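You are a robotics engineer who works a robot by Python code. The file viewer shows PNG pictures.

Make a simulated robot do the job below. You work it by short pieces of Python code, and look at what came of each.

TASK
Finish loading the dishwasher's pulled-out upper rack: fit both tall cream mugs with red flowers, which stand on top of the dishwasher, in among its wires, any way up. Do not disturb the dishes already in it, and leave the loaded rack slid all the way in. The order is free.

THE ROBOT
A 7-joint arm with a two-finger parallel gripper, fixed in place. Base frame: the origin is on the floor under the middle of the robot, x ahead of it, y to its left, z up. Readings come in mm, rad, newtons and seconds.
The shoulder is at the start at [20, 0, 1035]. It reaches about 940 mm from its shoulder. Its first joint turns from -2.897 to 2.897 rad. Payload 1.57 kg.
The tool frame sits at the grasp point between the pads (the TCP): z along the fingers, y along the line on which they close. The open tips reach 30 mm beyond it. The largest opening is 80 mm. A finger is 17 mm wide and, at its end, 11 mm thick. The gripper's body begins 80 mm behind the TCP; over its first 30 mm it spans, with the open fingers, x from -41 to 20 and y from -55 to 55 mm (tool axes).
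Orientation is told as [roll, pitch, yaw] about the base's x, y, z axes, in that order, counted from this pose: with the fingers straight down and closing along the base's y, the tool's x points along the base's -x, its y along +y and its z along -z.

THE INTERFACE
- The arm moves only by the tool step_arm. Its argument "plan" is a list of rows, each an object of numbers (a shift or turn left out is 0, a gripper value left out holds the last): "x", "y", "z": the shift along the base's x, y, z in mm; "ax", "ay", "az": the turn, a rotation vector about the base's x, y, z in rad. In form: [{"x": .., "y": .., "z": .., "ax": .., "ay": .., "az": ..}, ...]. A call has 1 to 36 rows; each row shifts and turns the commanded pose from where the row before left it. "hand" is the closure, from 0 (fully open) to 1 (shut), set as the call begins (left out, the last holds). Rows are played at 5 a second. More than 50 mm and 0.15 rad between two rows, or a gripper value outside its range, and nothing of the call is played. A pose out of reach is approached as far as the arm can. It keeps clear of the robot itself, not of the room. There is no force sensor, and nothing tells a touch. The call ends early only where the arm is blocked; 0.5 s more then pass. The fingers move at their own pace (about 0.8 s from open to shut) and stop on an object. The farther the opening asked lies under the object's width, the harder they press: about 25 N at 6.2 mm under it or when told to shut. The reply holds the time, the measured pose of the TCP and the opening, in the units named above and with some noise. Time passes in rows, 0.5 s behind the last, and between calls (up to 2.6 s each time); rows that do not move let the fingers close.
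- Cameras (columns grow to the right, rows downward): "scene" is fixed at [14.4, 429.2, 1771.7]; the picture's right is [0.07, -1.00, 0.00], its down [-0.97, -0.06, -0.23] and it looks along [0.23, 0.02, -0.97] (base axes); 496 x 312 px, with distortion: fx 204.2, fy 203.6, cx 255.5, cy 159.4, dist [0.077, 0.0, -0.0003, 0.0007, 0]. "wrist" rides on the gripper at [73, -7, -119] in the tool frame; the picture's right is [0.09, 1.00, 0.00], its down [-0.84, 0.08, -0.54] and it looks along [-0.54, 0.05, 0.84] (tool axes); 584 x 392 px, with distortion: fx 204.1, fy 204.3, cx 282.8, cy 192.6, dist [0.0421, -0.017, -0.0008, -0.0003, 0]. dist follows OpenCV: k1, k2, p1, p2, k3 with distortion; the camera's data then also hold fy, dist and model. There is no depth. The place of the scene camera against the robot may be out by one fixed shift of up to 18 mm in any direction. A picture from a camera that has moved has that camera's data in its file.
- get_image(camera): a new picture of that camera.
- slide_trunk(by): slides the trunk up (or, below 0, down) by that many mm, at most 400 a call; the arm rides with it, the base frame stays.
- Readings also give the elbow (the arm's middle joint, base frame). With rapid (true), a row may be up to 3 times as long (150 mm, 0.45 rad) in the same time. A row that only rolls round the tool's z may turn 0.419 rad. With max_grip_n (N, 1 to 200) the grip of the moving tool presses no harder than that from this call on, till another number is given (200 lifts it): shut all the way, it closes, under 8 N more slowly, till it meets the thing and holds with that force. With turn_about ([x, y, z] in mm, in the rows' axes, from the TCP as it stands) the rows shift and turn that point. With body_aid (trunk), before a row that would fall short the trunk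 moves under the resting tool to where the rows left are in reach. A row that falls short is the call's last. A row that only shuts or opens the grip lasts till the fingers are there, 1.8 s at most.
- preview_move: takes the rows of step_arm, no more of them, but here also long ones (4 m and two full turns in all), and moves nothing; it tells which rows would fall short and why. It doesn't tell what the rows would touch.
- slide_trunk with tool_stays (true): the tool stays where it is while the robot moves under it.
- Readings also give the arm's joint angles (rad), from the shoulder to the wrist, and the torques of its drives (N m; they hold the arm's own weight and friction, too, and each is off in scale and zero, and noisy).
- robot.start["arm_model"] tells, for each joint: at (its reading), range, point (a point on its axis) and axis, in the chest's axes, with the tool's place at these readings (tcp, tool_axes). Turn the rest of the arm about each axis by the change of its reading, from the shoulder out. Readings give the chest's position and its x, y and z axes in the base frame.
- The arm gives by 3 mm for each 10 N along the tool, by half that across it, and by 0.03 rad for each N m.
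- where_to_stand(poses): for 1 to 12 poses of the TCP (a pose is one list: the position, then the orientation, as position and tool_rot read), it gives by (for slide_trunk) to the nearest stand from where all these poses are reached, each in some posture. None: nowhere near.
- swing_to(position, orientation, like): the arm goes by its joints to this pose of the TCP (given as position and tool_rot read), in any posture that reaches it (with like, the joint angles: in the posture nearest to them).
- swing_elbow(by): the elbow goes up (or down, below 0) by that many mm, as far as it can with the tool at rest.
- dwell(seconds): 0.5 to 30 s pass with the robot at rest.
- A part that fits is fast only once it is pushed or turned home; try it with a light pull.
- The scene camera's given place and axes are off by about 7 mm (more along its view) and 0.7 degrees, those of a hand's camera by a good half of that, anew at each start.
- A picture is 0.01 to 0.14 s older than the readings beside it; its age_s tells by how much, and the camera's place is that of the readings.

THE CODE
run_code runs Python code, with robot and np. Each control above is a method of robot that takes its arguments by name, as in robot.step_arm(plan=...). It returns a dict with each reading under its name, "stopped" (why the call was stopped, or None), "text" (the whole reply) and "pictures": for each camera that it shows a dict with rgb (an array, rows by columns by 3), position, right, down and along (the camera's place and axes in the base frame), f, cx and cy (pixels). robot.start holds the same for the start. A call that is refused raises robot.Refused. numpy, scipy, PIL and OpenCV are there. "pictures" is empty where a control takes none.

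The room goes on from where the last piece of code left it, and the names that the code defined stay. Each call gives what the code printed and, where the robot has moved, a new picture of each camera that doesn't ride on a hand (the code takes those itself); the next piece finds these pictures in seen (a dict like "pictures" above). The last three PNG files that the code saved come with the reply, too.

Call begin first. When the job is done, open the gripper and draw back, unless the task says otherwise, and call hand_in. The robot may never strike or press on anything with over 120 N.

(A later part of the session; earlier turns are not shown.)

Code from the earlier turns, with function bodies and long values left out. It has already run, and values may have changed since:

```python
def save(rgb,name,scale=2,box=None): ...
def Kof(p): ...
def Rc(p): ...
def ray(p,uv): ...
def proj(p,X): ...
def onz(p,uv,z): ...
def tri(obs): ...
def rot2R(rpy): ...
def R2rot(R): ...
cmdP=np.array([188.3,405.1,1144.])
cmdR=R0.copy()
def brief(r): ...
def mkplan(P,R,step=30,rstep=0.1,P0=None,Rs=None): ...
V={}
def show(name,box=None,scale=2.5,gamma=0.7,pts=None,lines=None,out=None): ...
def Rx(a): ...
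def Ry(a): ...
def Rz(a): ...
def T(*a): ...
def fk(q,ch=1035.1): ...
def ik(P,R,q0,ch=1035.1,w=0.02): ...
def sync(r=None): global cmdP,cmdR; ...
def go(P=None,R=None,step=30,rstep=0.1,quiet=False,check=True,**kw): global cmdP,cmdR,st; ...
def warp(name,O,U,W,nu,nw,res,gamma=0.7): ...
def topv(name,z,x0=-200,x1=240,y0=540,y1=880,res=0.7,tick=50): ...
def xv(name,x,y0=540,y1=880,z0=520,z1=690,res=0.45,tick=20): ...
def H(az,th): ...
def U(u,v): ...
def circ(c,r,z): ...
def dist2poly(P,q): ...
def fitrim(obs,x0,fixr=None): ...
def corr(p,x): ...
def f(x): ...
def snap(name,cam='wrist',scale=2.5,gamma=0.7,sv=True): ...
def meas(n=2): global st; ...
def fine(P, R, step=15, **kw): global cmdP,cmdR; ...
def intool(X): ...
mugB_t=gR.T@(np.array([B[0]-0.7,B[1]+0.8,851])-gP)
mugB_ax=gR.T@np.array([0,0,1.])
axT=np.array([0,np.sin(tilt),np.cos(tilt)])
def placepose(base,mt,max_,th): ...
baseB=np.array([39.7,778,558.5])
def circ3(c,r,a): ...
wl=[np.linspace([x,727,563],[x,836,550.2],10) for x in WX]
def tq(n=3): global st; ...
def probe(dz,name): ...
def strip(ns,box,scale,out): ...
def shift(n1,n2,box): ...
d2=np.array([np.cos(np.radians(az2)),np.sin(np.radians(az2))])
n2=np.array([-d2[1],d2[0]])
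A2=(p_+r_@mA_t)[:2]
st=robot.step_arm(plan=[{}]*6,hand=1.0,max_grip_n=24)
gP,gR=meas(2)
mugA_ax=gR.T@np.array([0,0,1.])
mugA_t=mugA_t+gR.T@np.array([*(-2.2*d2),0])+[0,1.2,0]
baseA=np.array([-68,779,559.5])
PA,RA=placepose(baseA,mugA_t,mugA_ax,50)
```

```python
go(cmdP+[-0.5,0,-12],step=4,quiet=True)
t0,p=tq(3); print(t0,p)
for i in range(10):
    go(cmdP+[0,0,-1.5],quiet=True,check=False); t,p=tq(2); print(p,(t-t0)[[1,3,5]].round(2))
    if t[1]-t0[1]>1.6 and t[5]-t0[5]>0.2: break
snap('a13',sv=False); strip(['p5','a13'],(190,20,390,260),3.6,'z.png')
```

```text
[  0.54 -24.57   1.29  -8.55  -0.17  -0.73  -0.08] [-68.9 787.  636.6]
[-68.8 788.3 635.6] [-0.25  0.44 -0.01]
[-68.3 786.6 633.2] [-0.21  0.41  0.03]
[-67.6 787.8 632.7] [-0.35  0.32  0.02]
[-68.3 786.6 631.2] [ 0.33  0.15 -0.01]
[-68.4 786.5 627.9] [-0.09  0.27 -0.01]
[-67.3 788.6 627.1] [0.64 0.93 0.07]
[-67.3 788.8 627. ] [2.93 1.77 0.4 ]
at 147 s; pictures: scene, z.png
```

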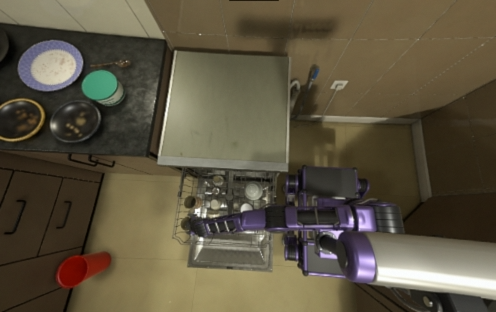

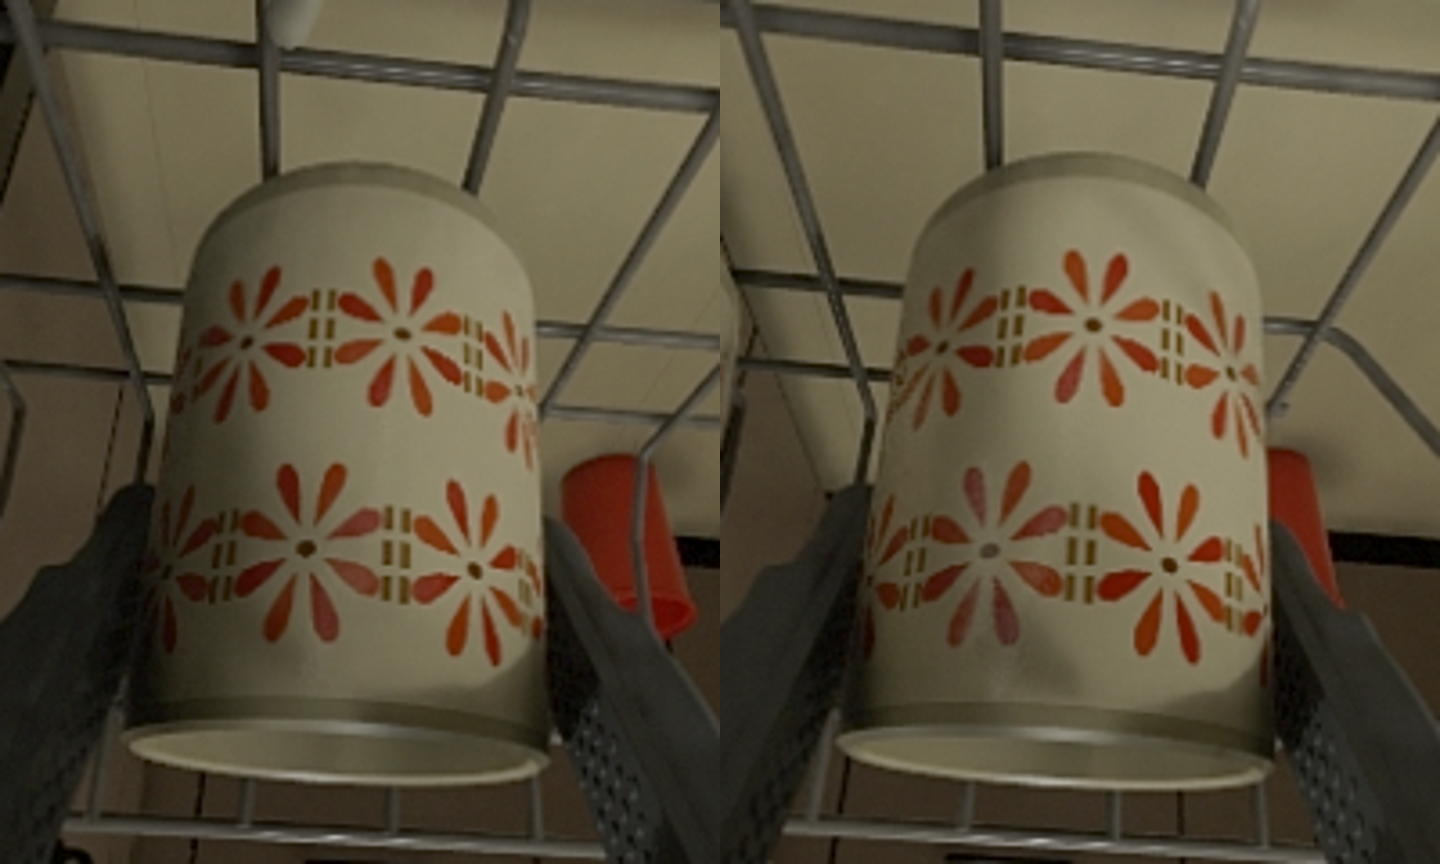

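```python
st=robot.step_arm(plan=[{}]*5,hand=0.0); st=robot.dwell(seconds=1.0); brief(st)
snap('a14',sv=False); print(shift('a13','a14',(345,60,420,130)),shift('a13','a14',(250,90,330,190)))
sh=shift('a13','a14',(250,90,330,190))
assert sh is not None and abs(sh).max()<5
go(cmdP+[0,-40,35],step=6,quiet=True)
go(cmdP+[0,-40,100],step=20)
snap('a15',sv=False)
show('a15',lines=[circ3(baseB+[0,0,1.5]+97.5*axT,37,axT),circ3(baseA+97.5*axT,37,axT)])
```

```text
{'time_s': 149.0, 'position': [-67.3, 788.3, 624.5], 'tool_rot': [0.008, -0.585, 1.563], 'grip_width': 79.8, 'joint angles': [-1.621, 1.559, 0.257, 0.628, -0.618, 0.424, 0.483], 'joint torques': [0.57, -23.58, 1.33, -7.16, -0.14, -0.49, -0.09], 'elbow': [-6.9, 359.0, 977.6], 'stopped': None}
[0.37 2.07] [0.32 3.06]
{'time_s': 152.9, 'position': [-67.3, 706.9, 760.7], 'tool_rot': [0.008, -0.585, 1.563], 'grip_width': 79.8, 'joint angles': [-1.677, 0.993, 0.07, 1.384, -0.614, 0.22, 0.698], 'joint torques': [1.12, -20.69, 0.52, -6.91, -0.11, -0.38, -0.16], 'elbow': [-15.5, 322.0, 1178.3], 'stopped': None}
at 153 s; pictures: scene, a15.png
```

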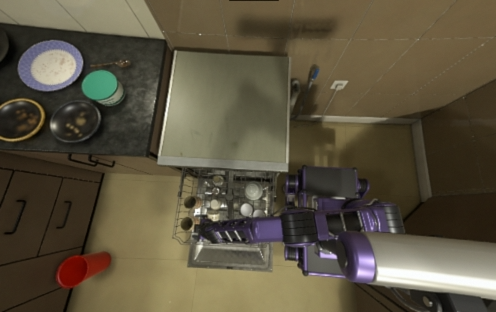

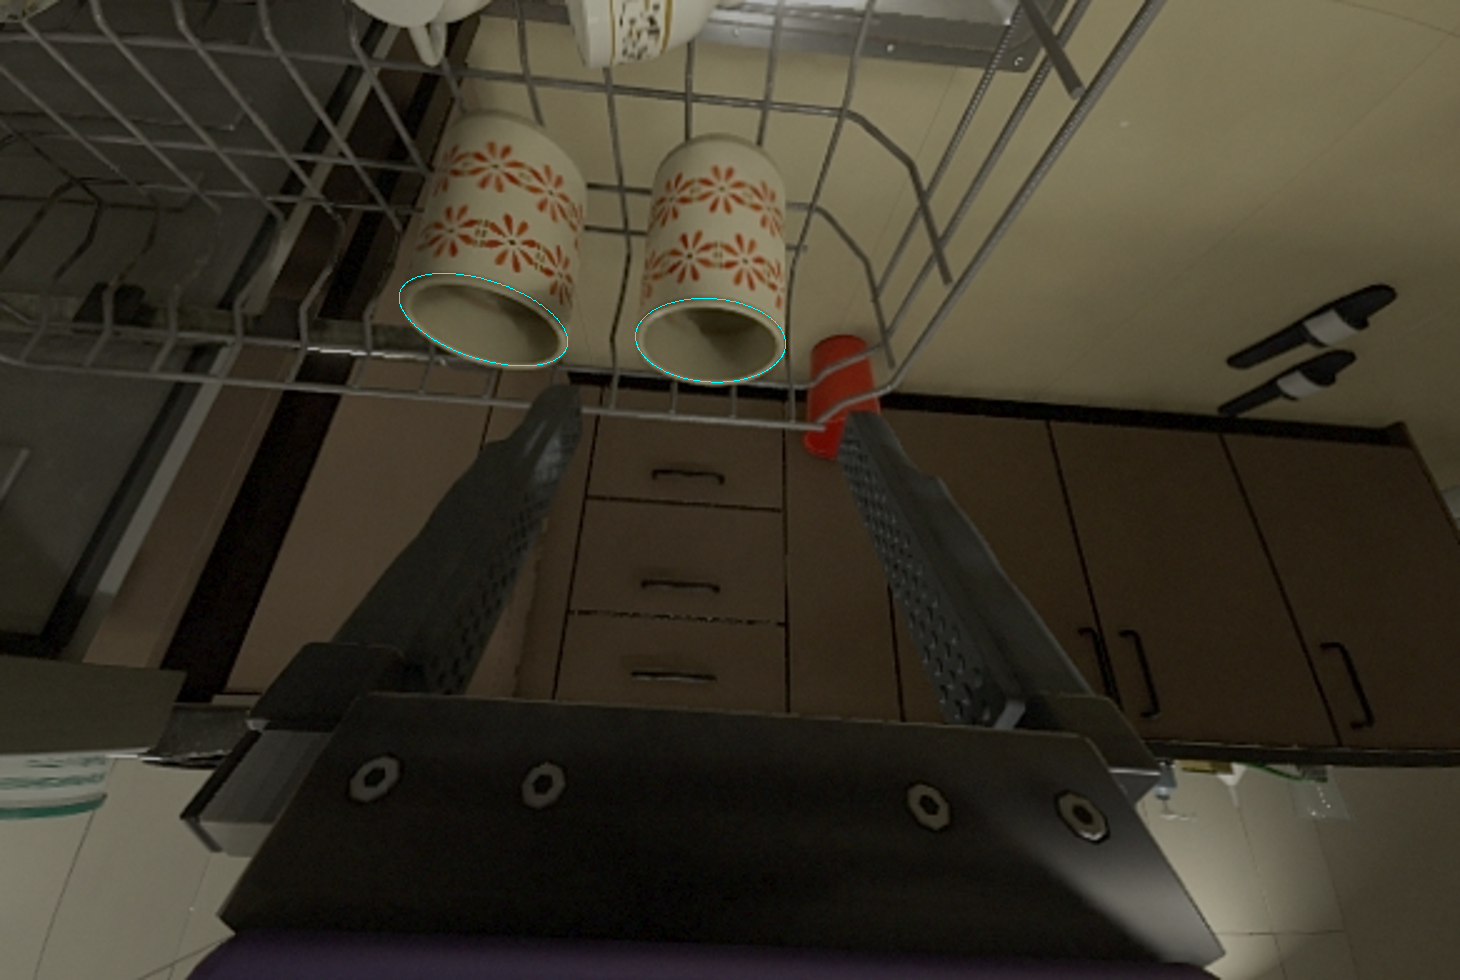

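```python
go([-80,680,860],H(85,62),step=30,quiet=True)
go([-200,590,830],H(35,65),step=30)
snap('f1')
go([-270,560,720],H(25,50),step=25)
snap('f2')
```

```text
{'time_s': 157.2, 'position': [-198.8, 591.4, 833.6], 'tool_rot': [0.003, -0.441, 0.604], 'grip_width': 79.8, 'joint angles': [-1.763, 0.979, 0.559, 1.271, -1.005, 1.18, 1.998], 'joint torques': [0.98, -19.66, 3.48, -6.6, -0.36, 0.17, -0.15], 'elbow': [-61.3, 307.2, 1187.7], 'stopped': None}
pos err [1.2 1.4 3.6]
PREVIEW would fall short: row 6 (row 6: the arm would meet the robot's body; short by 23.0 mm and 0.052 rad; no clear posture reaches the last pose from here; it does with the tool turned by [0.052, 0.227, 0.122] rad about the base axes; with body_aid the robot looks for a place from which the rows are in reach)
Traceback (most recent call last):
  File "code40", line 5, in <module>
    go([-270,560,720],H(25,50),step=25)
    ~~^^^^^^^^^^^^^^^^^^^^^^^^^^^^^^^^^
  File "code6", line 31, in go
    print('PREVIEW',t); raise RuntimeError('not in reach')
                        ^^^^^^^^^^^^^^^^^^^^^^^^^^^^^^^^^^
RuntimeError: not in reach
at 157 s; pictures: scene, f1.png
```

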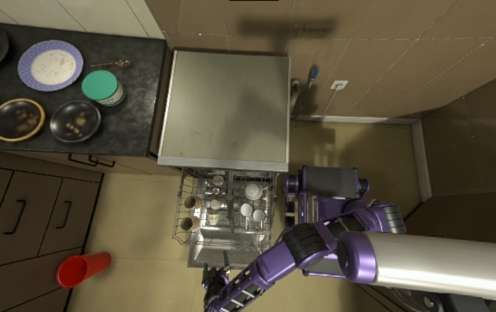

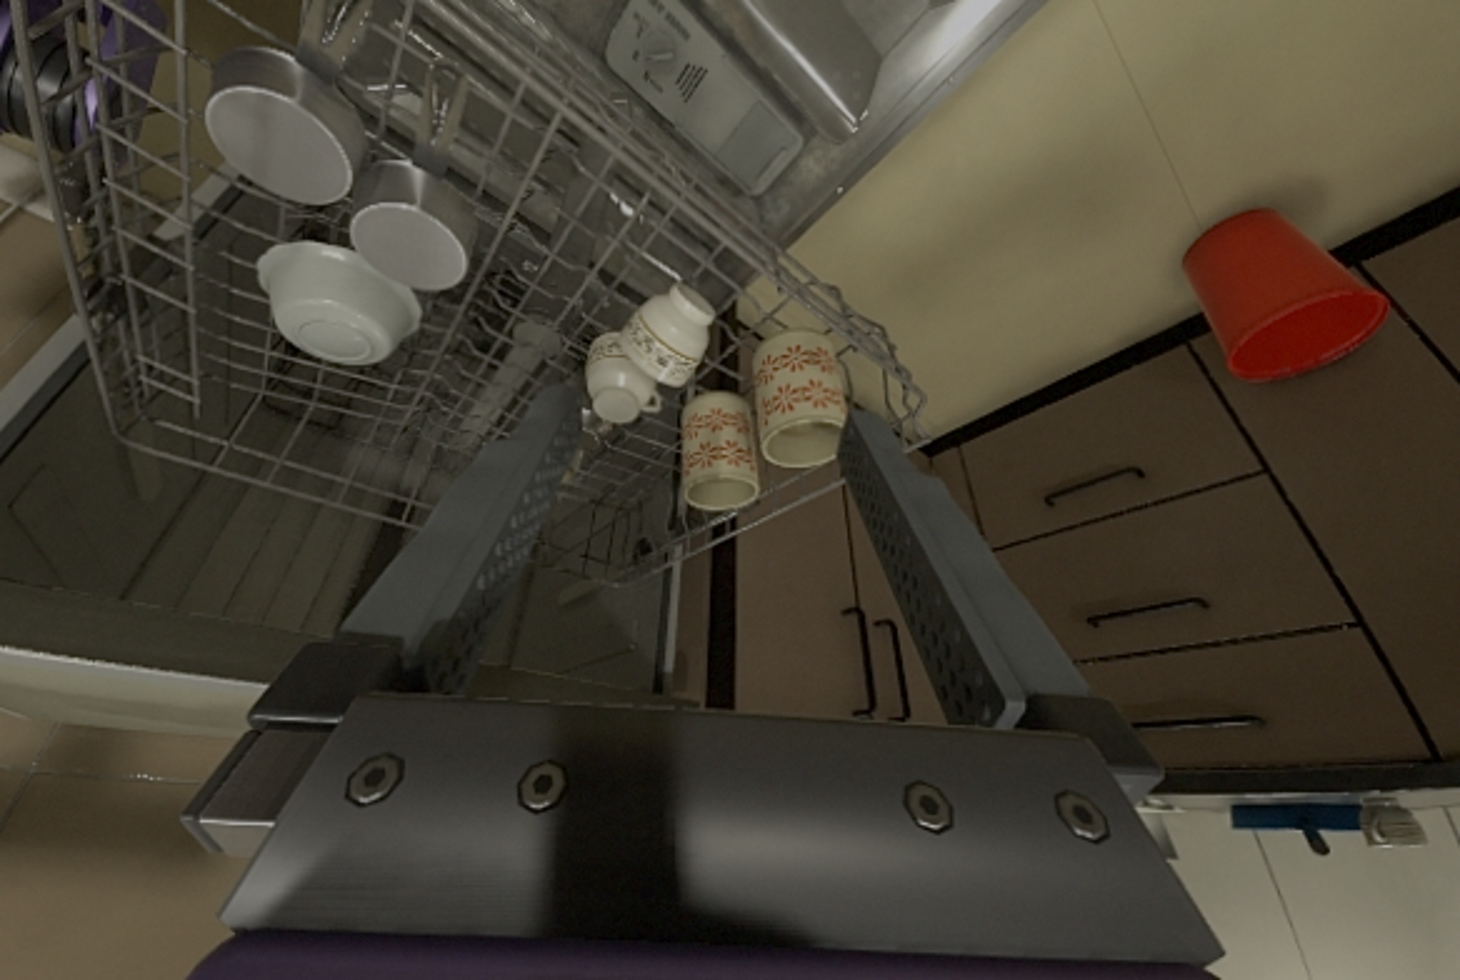

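```python
def liney(obs):
    A_=[];b=[]
    for n,u,v in obs:
        p=V[n];d=ray(p,U(u,v));nn=np.array([d[2],-d[0]]);nn/=np.linalg.norm(nn);A_.append(nn);b.append(nn@p['position'][[0,2]])
    A_=np.array(A_);b=np.array(b);x=np.linalg.lstsq(A_,b,rcond=None)[0];return x.round(1),(A_@x-b).round(1)
print('top',liney([('w5',700,75),('w10',500,339),('b7',1000,183),('a15',1100,87),('a11',1400,138),('r2',1350,228)]))
print('2nd',liney([('w5',700,104),('a11',1300,93),('r2',1300,168),('a15',1040,84)]))
print('3rd',liney([('w5',700,133),('a11',1170,60),('r2',1250,155),('a15',1000,62)]))
print('band low corner',T(('b6',232,474),('b7',199,692),('a15',185,671)))
print('band top corner',T(('b6',198,546),('b7',160,772),('a15',140,753)))
print('rear rim',liney([('f1',250,478),('w9',100,829),('w9',600,668)]))
show('f1',box=(0,100,330,300),scale=4.5,gamma=0.5,out='z')
def prev(ws):
    pl=[];P0=cmdP;Rs=cmdR
    for P,R in ws:
        pl+=mkplan(P,R,step=70,rstep=0.2,P0=np.array(P0,float),Rs=Rs);P0=P;Rs=R
    return len(pl),robot.preview_move(plan=pl)['text']
for az,th in [(30,60),(45,55),(45,65),(60,55)]:
    print(az,th,prev([([-205,600,740],H(az,th)),([-205,600,645],H(az,th)),([0,600,645],H(30,50)),([270,600,650],H(20,32))]))
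```

```text
top (array([-165.6,  659. ]), array([-1.1,  1. , -0.1, -0.9,  0.1,  1.3]))
2nd (array([-166. ,  629.5]), array([ 1.2, -4.8,  4.1, -0.4]))
3rd (array([-156.9,  611.9]), array([ 1.3,  0. ,  0.3, -1.5]))
band low corner (array([196.9, 896. , 813.6]), [[-1.5, -0.3], [1.3, 0.9], [-0.0, -0.9]])
band top corner (array([195.4, 891.7, 852.4]), [[-2.6, -0.3], [0.1, 0.6], [2.4, -0.7]])
rear rim (array([329.5, 659.2]), array([-0. ,  0.5, -0.5]))
30 60 (11, 'every row is in reach')
45 55 (11, 'every row is in reach')
45 65 (11, 'every row is in reach')
60 55 (12, 'every row is in reach')
at 157 s; pictures: scene, z.png
```

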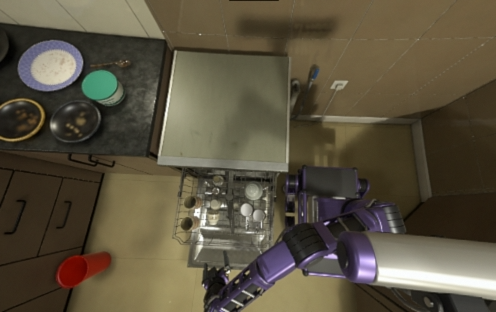

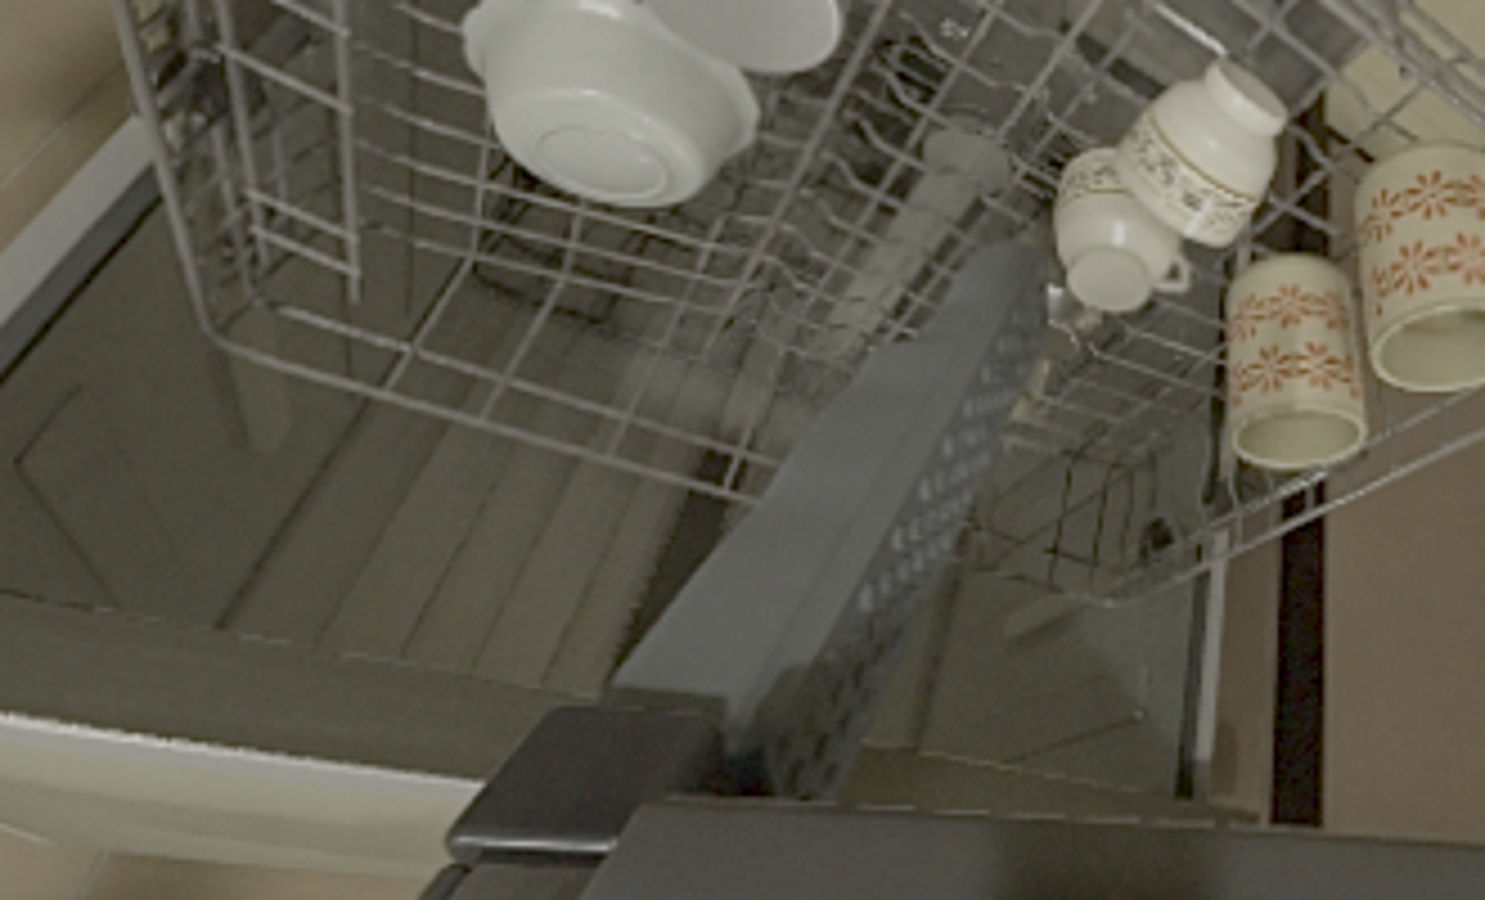

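```python
st=robot.step_arm(plan=[{}]*5,hand=1.0,max_grip_n=200)
Rp=H(30,60)
go([-212,600,740],Rp,step=25,quiet=True)
fine([-212,600,668],Rp,step=15)
t0,p=tq(2); print(t0,p)
snap('g0',sv=False); show('g0',lines=[np.linspace([-165.6,420,659],[-165.6,800,659],20)])
def push(steps):
    global st,cmdP
    pl=[dict(x=float(s)) for s in steps]
    t=robot.preview_move(plan=pl)['text']; assert 'every row' in t,t
    st=robot.step_arm(plan=pl); cmdP=cmdP+[sum(steps),0,0]
    print(st['position'],cmdP.round(1),st['tool_rot'],st['joint torques'],st['stopped'])
    if st['stopped']: print(st['text']); sync(); raise RuntimeError('stopped')
push([3,4,4,4,3]); push([2,3,3,3,3,3,2]); push([2,3,3,3,3,3,2])
snap('g1')
```

```text
at [-212.   598.5  667.1] err [ 0.  -1.5 -0.9] [ 0.003  0.003 -0.003] grip 0.0 q [-1.759, 1.419, 0.761, 1.052, -1.44, 1.279, 2.248] tq [0.13, -20.85, 4.88, -4.65, -0.5, 0.18, -0.06]
[  0.38 -21.12   4.78  -4.15  -0.43   0.16  -0.05] [-212.1  598.6  667.1]
[-194.1, 599.8, 669.0] [-194.  600.  668.] [0.006, -0.524, 0.517] [-0.11, -21.08, 4.94, -3.92, -0.4, 0.22, -0.06] None
[-175.8, 599.8, 669.5] [-175.  600.  668.] [0.006, -0.522, 0.52] [2.64, -21.51, 2.81, -4.39, -0.62, 0.81, -0.05] None
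[-157.4, 599.6, 669.6] [-156.  600.  668.] [0.008, -0.522, 0.521] [2.27, -20.7, 3.44, -4.46, -0.4, 0.91, -0.04] None
at 169 s; pictures: scene, g0.png, g1.png
```

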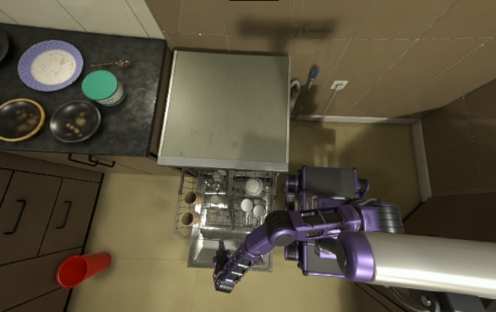

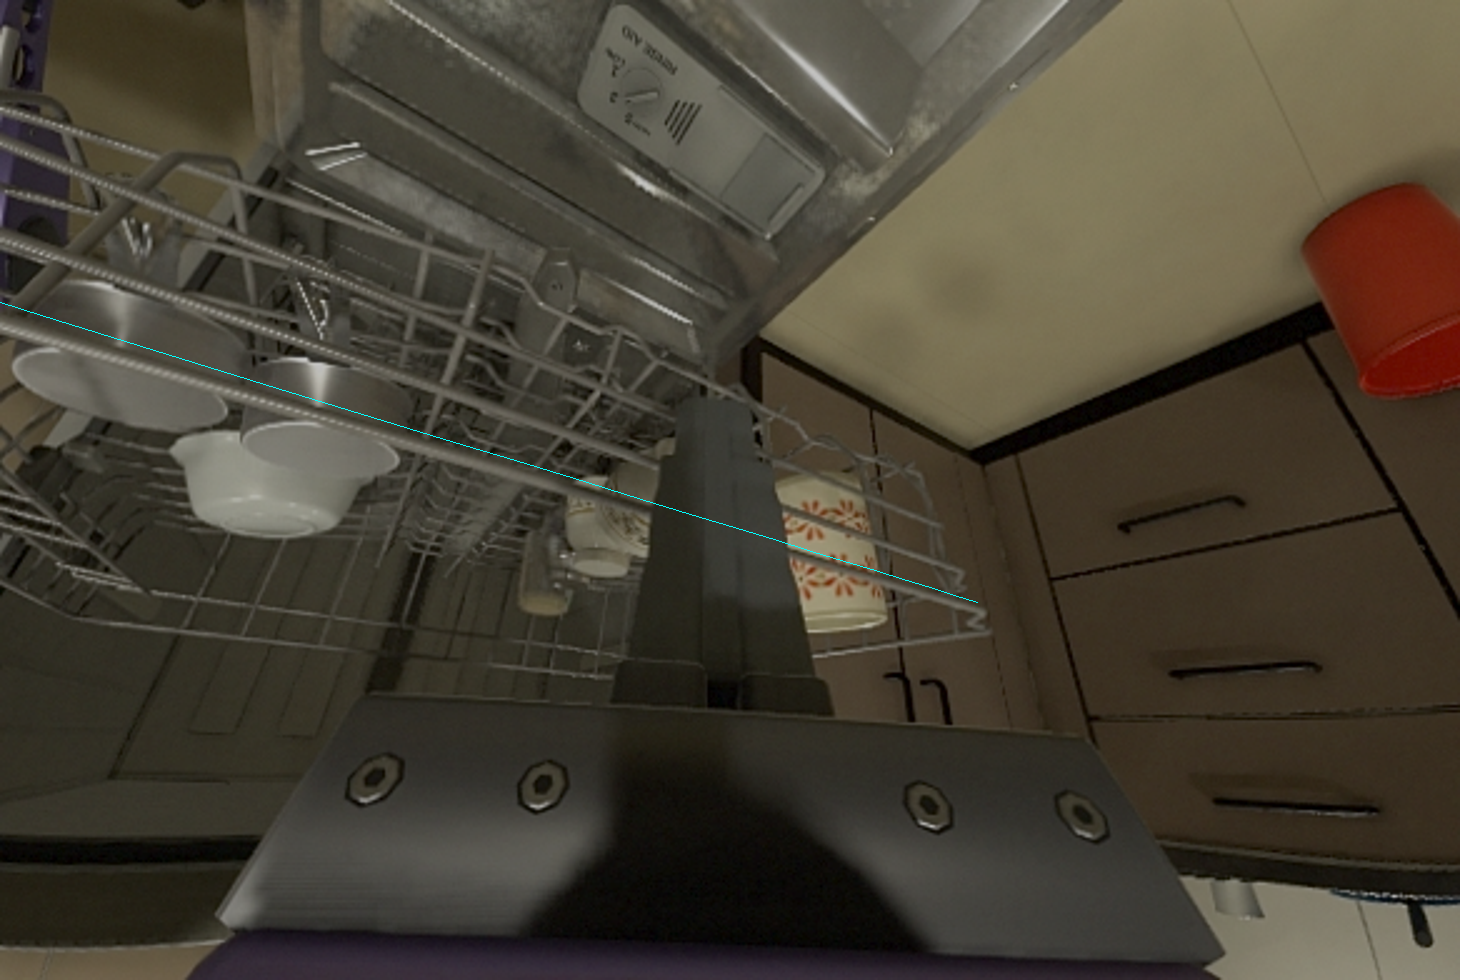

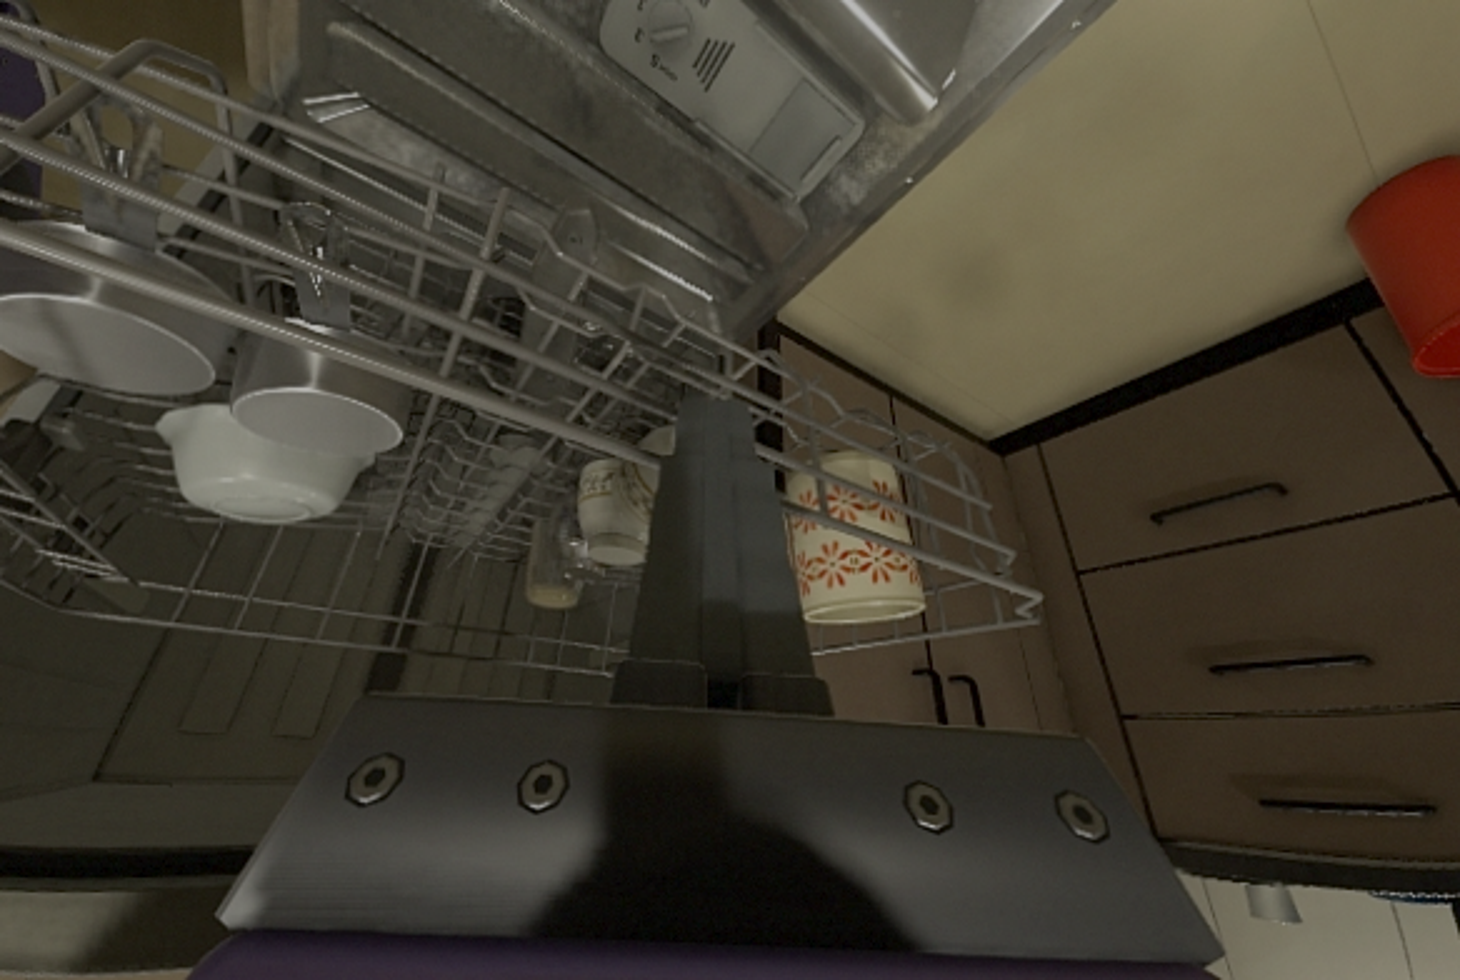

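```python
push([1,2,3,4]+[5]*13+[4,3,2,1])
push([1,2,3,4]+[5]*13+[4,3,2,1])
snap('g2')
```

```text
[-71.1, 598.4, 667.9] [-71. 600. 668.] [0.005, -0.523, 0.519] [3.09, -20.47, 3.67, -4.24, -0.61, 0.74, -0.09] None
[12.2, 598.1, 668.1] [ 14. 600. 668.] [0.005, -0.521, 0.519] [2.35, -21.65, 3.94, -5.8, -1.11, 0.77, -0.11] None
at 178 s; pictures: scene, g2.png
```

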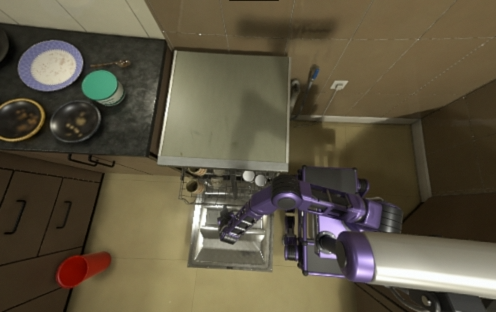

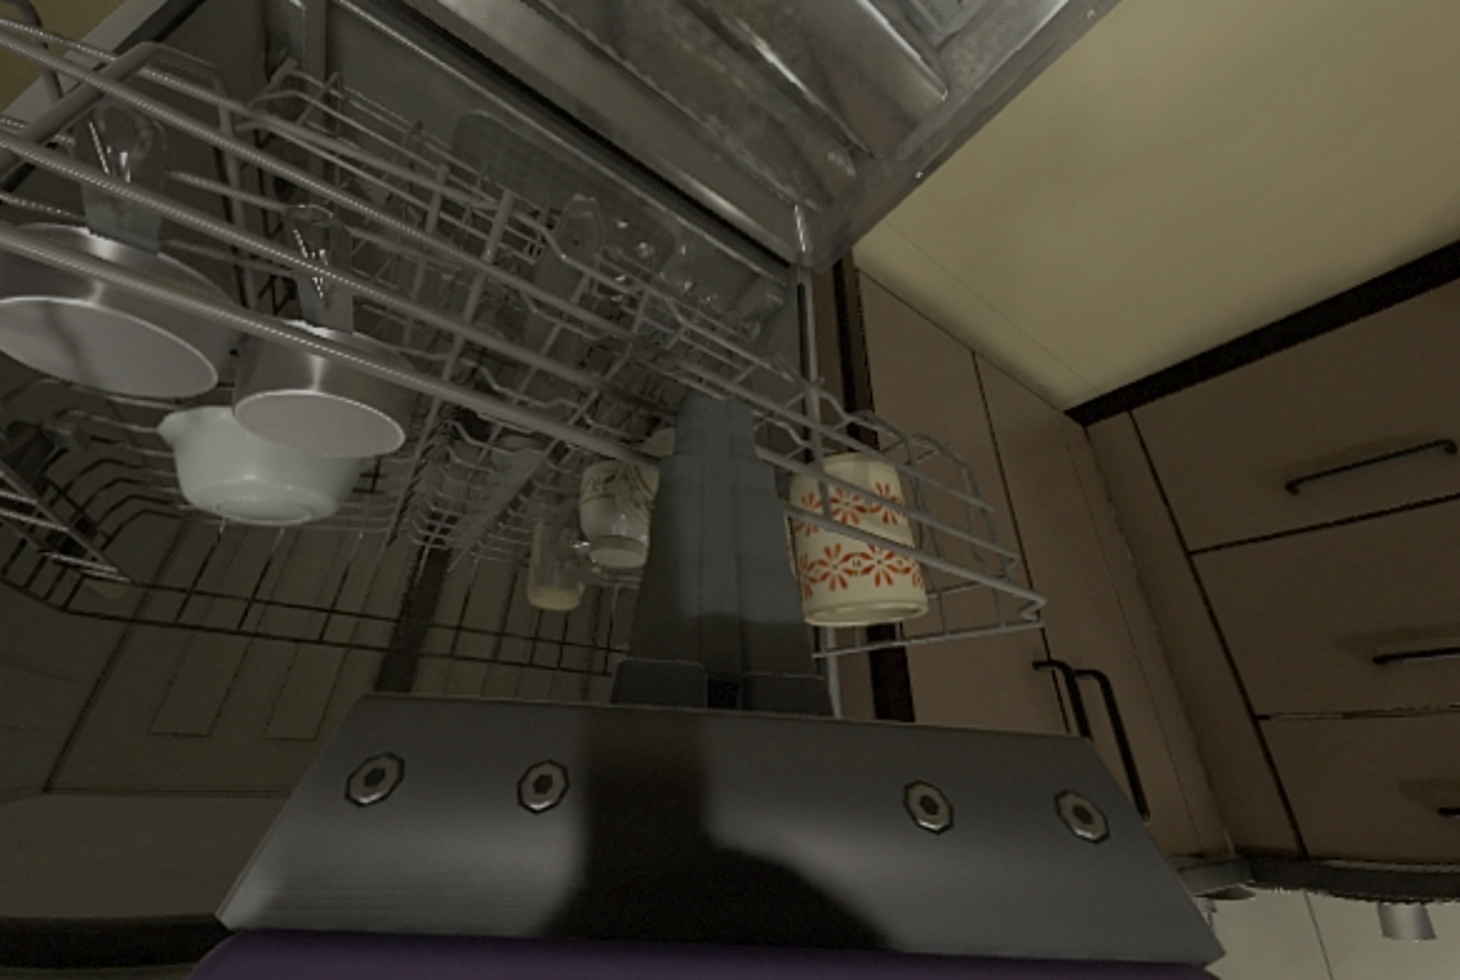

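```python
go([-22,600,670],step=10,quiet=True)
Rq=H(15,24)
print(prev([([-25,595,674.5],Rq),([255,595,674.5],Rq)]))
go([-25,595,674.5],Rq,step=10,rstep=0.06)
fine([-12,595,674.5],Rq,step=5)
snap('g3',sv=False); show('g3',lines=[np.linspace([34,480,661.5],[34,800,661.5],20)])
q,e=ik(np.array([255,595,674.5]),Rq,st['joint angles'],st['chest position'][2]); print(q,e,fk(q,st['chest position'][2])[2].round())
```

```text
(8, 'every row is in reach')
{'time_s': 181.7, 'position': [-25.1, 594.6, 675.4], 'tool_rot': [0.004, -1.155, 0.254], 'grip_width': 0.0, 'joint angles': [-1.759, 1.459, 0.426, 1.11, -1.59, 1.567, 2.552], 'joint torques': [1.23, -21.78, 2.34, -4.74, -0.61, 0.67, 0.01], 'elbow': [-63.4, 353.0, 1013.1], 'stopped': None}
at [-11.9 593.9 676.2] err [ 0.1 -1.1  1.7] [ 0.002 -0.002 -0.001] grip 0.0 q [-1.724, 1.471, 0.445, 1.126, -1.628, 1.562, 2.564] tq [0.8, -20.64, 2.25, -4.51, -0.51, 0.68, -0.06]
[-1.33255646  1.35731478  0.2523696   1.35572645 -1.8682435   1.22247951
  2.61087405] 1.5286192098728895e-06 [[  20.    0.  867.]
 [  20.    0. 1017.]
 [  45.  103. 1040.]
 [  96.  351. 1059.]
 [  90.  434.  975.]
 [  56.  542.  766.]
 [ 118.  558.  738.]]
at 184 s; pictures: scene, g3.png
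```

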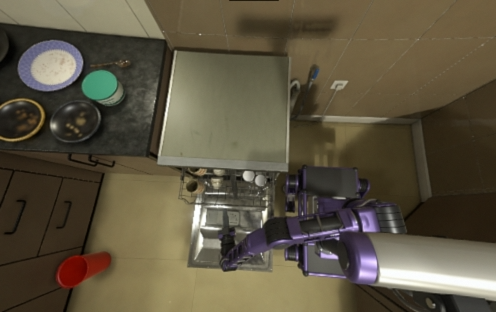

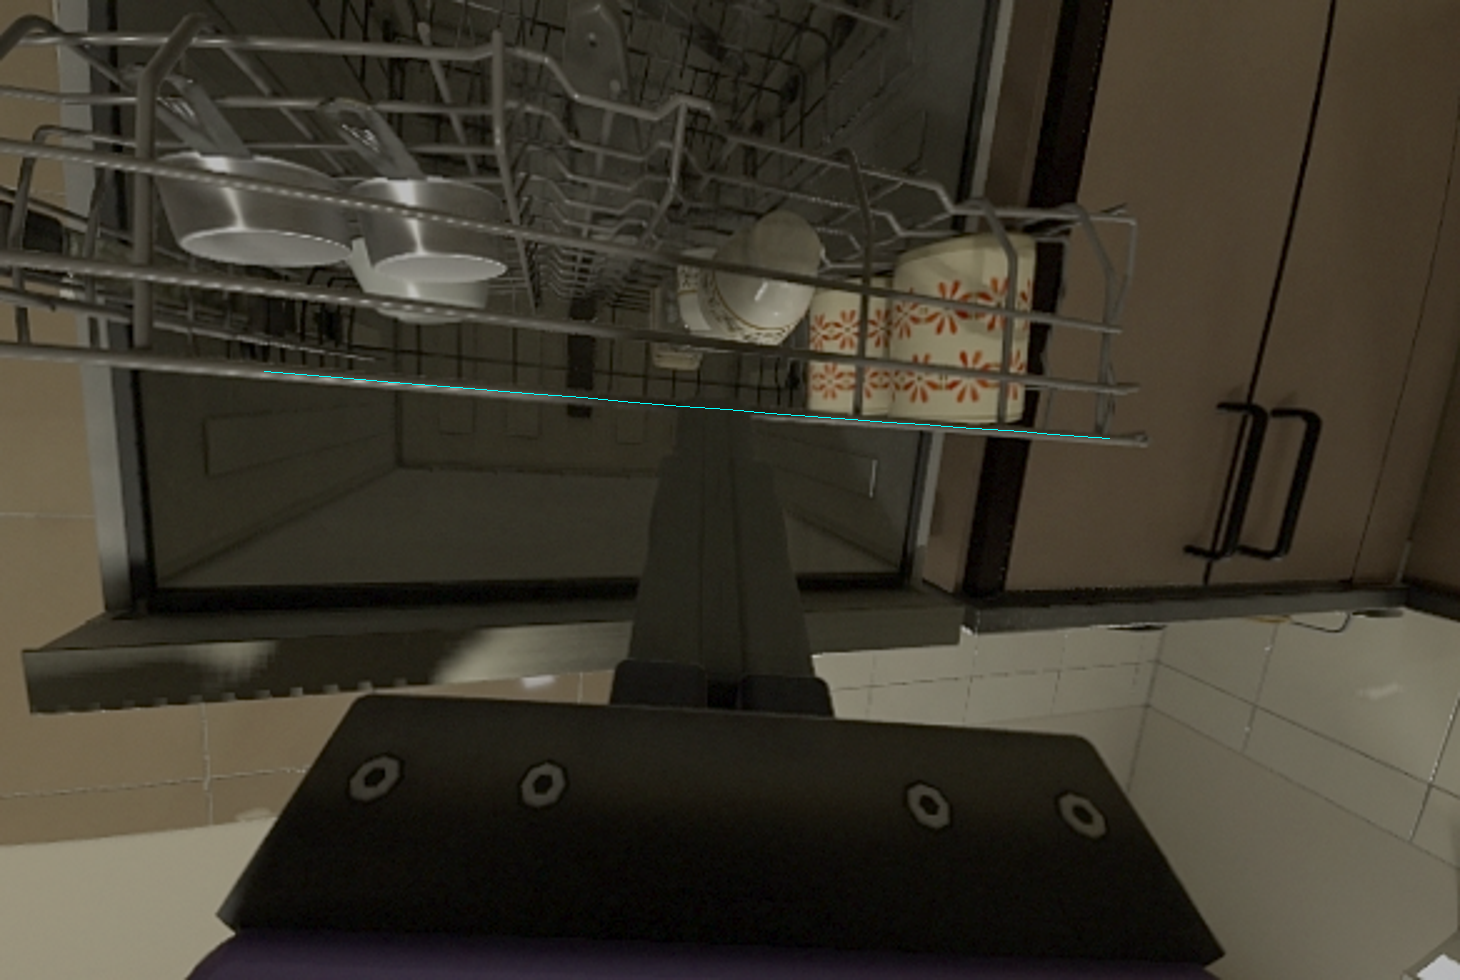

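```python
go(cmdP+[0,0,-3.5],quiet=True,check=False)
push([2,3,3,3,3,3,3,3,3,2,1])
snap('g4',sv=False); show('g4',box=(160,80,440,260),scale=4.5,gamma=0.5)
```

```text
[16.1, 594.4, 672.0] [ 17. 595. 671.] [0.008, -1.149, 0.256] [2.64, -20.53, 0.8, -5.12, -0.6, 1.13, -0.11] None
at 187 s; pictures: scene, g4.png
```

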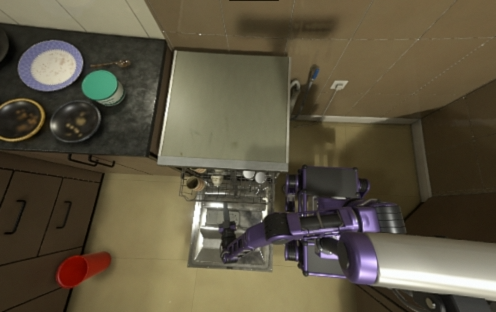

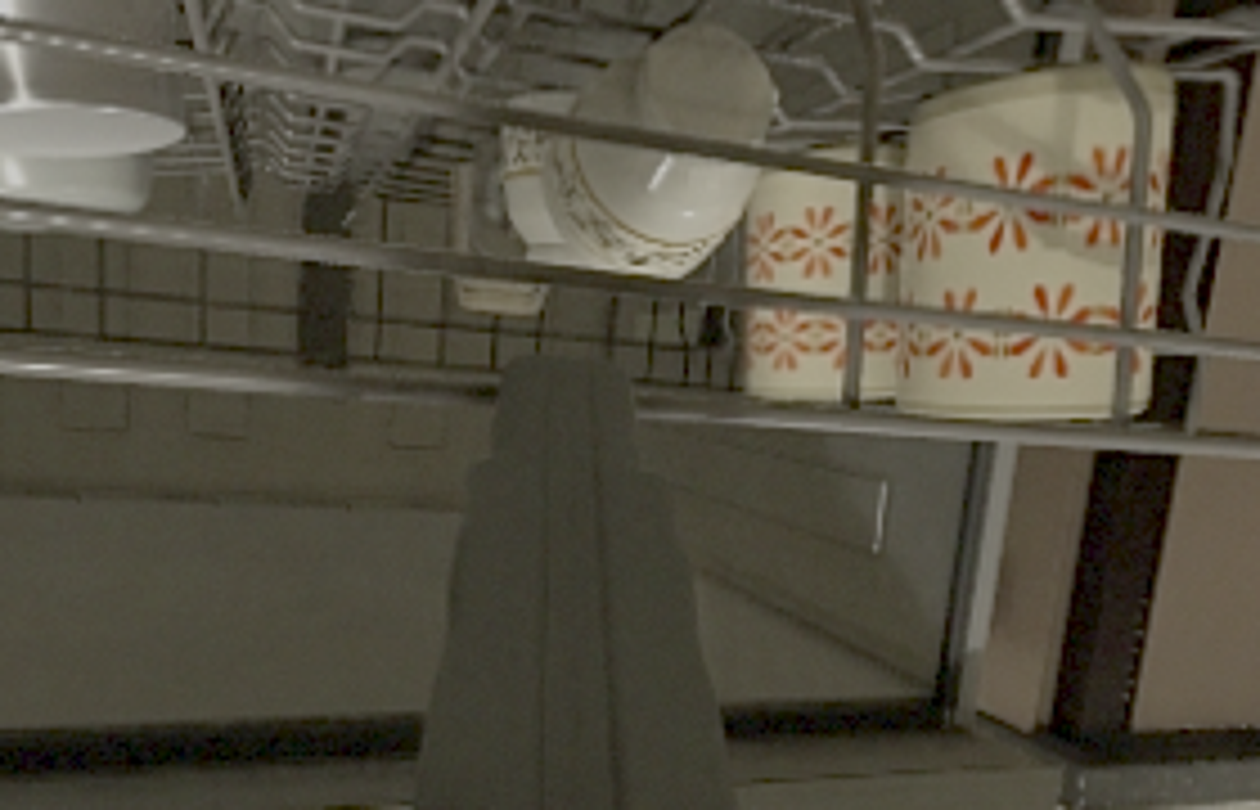

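```python
push([1,2,3,4]+[5]*13+[4,3,2,1])
snap('g5',sv=False)
push([1,2,3,4]+[5]*11+[4,3,2,1])
snap('g6',gamma=0.55); print(st['elbow'],st['joint angles'])
print('tub corner',T(('g3',157,590),('g3',157,590)) if False else '')
```

```text
[100.3, 596.2, 673.6] [102. 595. 671.] [0.012, -1.155, 0.255] [3.44, -17.73, 0.83, -2.48, 0.54, 0.66, 0.04] None
[176.6, 594.3, 673.5] [177. 595. 671.] [0.003, -1.154, 0.257] [2.59, -19.82, 0.34, -4.62, -0.58, 0.49, -0.06] None
[53.5, 358.0, 1053.4] [-1.449, 1.389, 0.3, 1.333, -1.789, 1.323, 2.627]
tub corner
at 196 s; pictures: scene, g6.png
```

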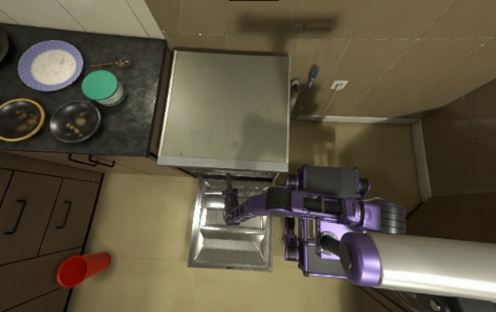

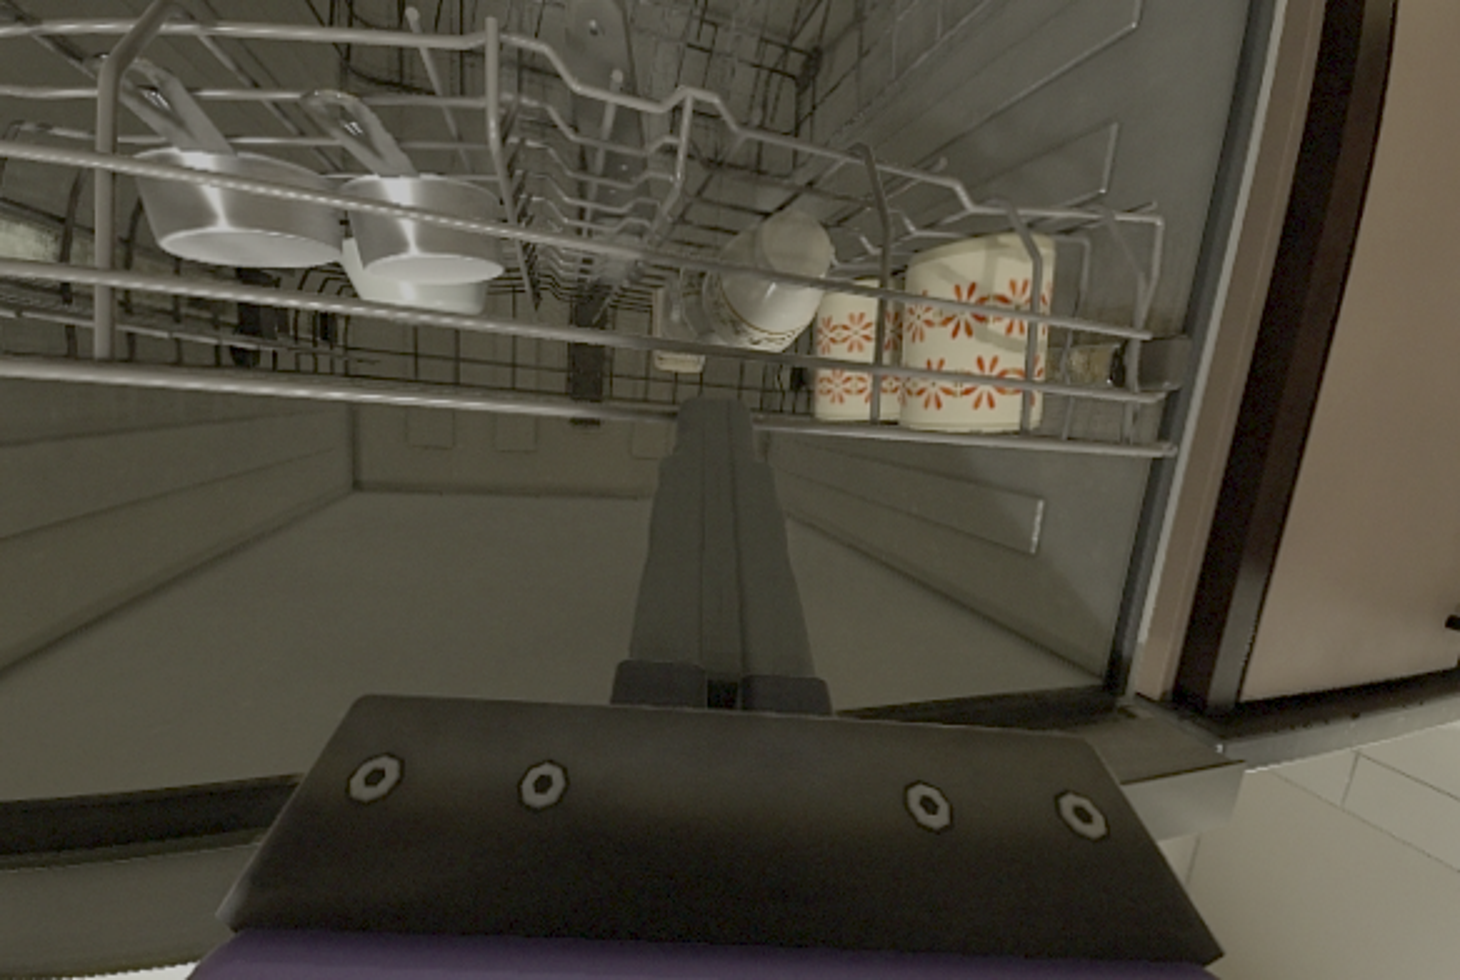

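```python
print('back top corner',T(('g3',398,465),('g6',356,488)))
print('gasket corner',T(('g3',900,573),('g6',1105,684)))
for i in range(26):
    st=robot.step_arm(plan=[dict(x=2.),dict(x=2.)]); cmdP=cmdP+[4,0,0]
    print(cmdP[0].round(1),st['position'],st['joint torques'],st['stopped'])
    if st['joint torques'][0]>7 or st['stopped']: break
snap('g7',gamma=0.55); print(st['elbow'],st['joint angles'])
```

```text
back top corner (array([783.8, 326.7, 802.1]), [[0.0, 0.1], [-0.1, -0.1]])
gasket corner (array([252.8, 878. , 805.3]), [[0.1, -0.2], [-0.2, 0.4]])
181.0 [179.9, 594.8, 673.2] [3.01, -18.23, 0.5, -3.99, -0.48, 0.04, -0.05] None
185.0 [184.7, 595.1, 672.1] [2.98, -19.31, 0.2, -3.81, -0.41, 0.46, -0.05] None
189.0 [187.1, 595.9, 673.5] [2.97, -17.71, 0.03, -3.27, 0.14, 0.24, 0.0] None
193.0 [192.6, 595.6, 672.9] [1.88, -19.0, -0.09, -4.34, -0.28, 0.5, -0.03] None
197.0 [196.1, 595.5, 672.7] [2.34, -19.51, 0.13, -4.25, -0.26, 0.38, -0.08] None
201.0 [199.8, 595.4, 672.9] [2.68, -19.17, 0.11, -4.4, -0.3, 0.33, -0.04] None
205.0 [204.6, 595.5, 672.2] [2.54, -18.99, 0.41, -3.2, 0.0, 0.55, -0.03] None
209.0 [209.8, 596.3, 673.3] [2.54, -19.1, 0.23, -4.15, -0.42, 0.35, -0.03] None
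213.0 [212.4, 595.1, 673.1] [2.2, -19.48, 0.39, -4.43, -0.41, 0.41, -0.07] None
217.0 [214.7, 596.1, 673.3] [3.02, -18.72, -0.45, -3.23, 0.1, 0.78, -0.01] None
221.0 [220.3, 595.6, 673.2] [3.27, -18.82, 0.03, -3.66, -0.06, 0.7, -0.13] None
225.0 [223.3, 594.8, 673.6] [2.63, -19.46, -0.33, -3.63, -0.36, 0.31, 0.04] None
229.0 [227.5, 594.6, 671.9] [2.32, -18.87, 0.18, -4.39, -0.3, 0.37, -0.07] None
233.0 [232.2, 595.5, 672.1] [2.1, -18.96, -0.32, -3.51, -0.31, 0.4, 0.02] None
237.0 [235.2, 595.0, 672.7] [2.43, -20.78, -0.44, -5.05, -0.43, 0.82, -0.08] None
241.0 [239.7, 595.7, 671.7] [1.94, -18.74, -0.2, -4.53, -0.43, 0.42, 0.0] None
245.0 [240.9, 595.3, 673.5] [6.18, -19.55, -2.43, -5.96, -0.7, 0.67, -0.05] None
249.0 [241.0, 595.2, 673.7] [10.83, -20.3, -6.15, -6.16, -0.6, 1.55, -0.09] None
[90.5, 354.0, 1059.7] [-1.349, 1.363, 0.262, 1.354, -1.857, 1.236, 2.618]
at 208 s; pictures: scene, g7.png
```

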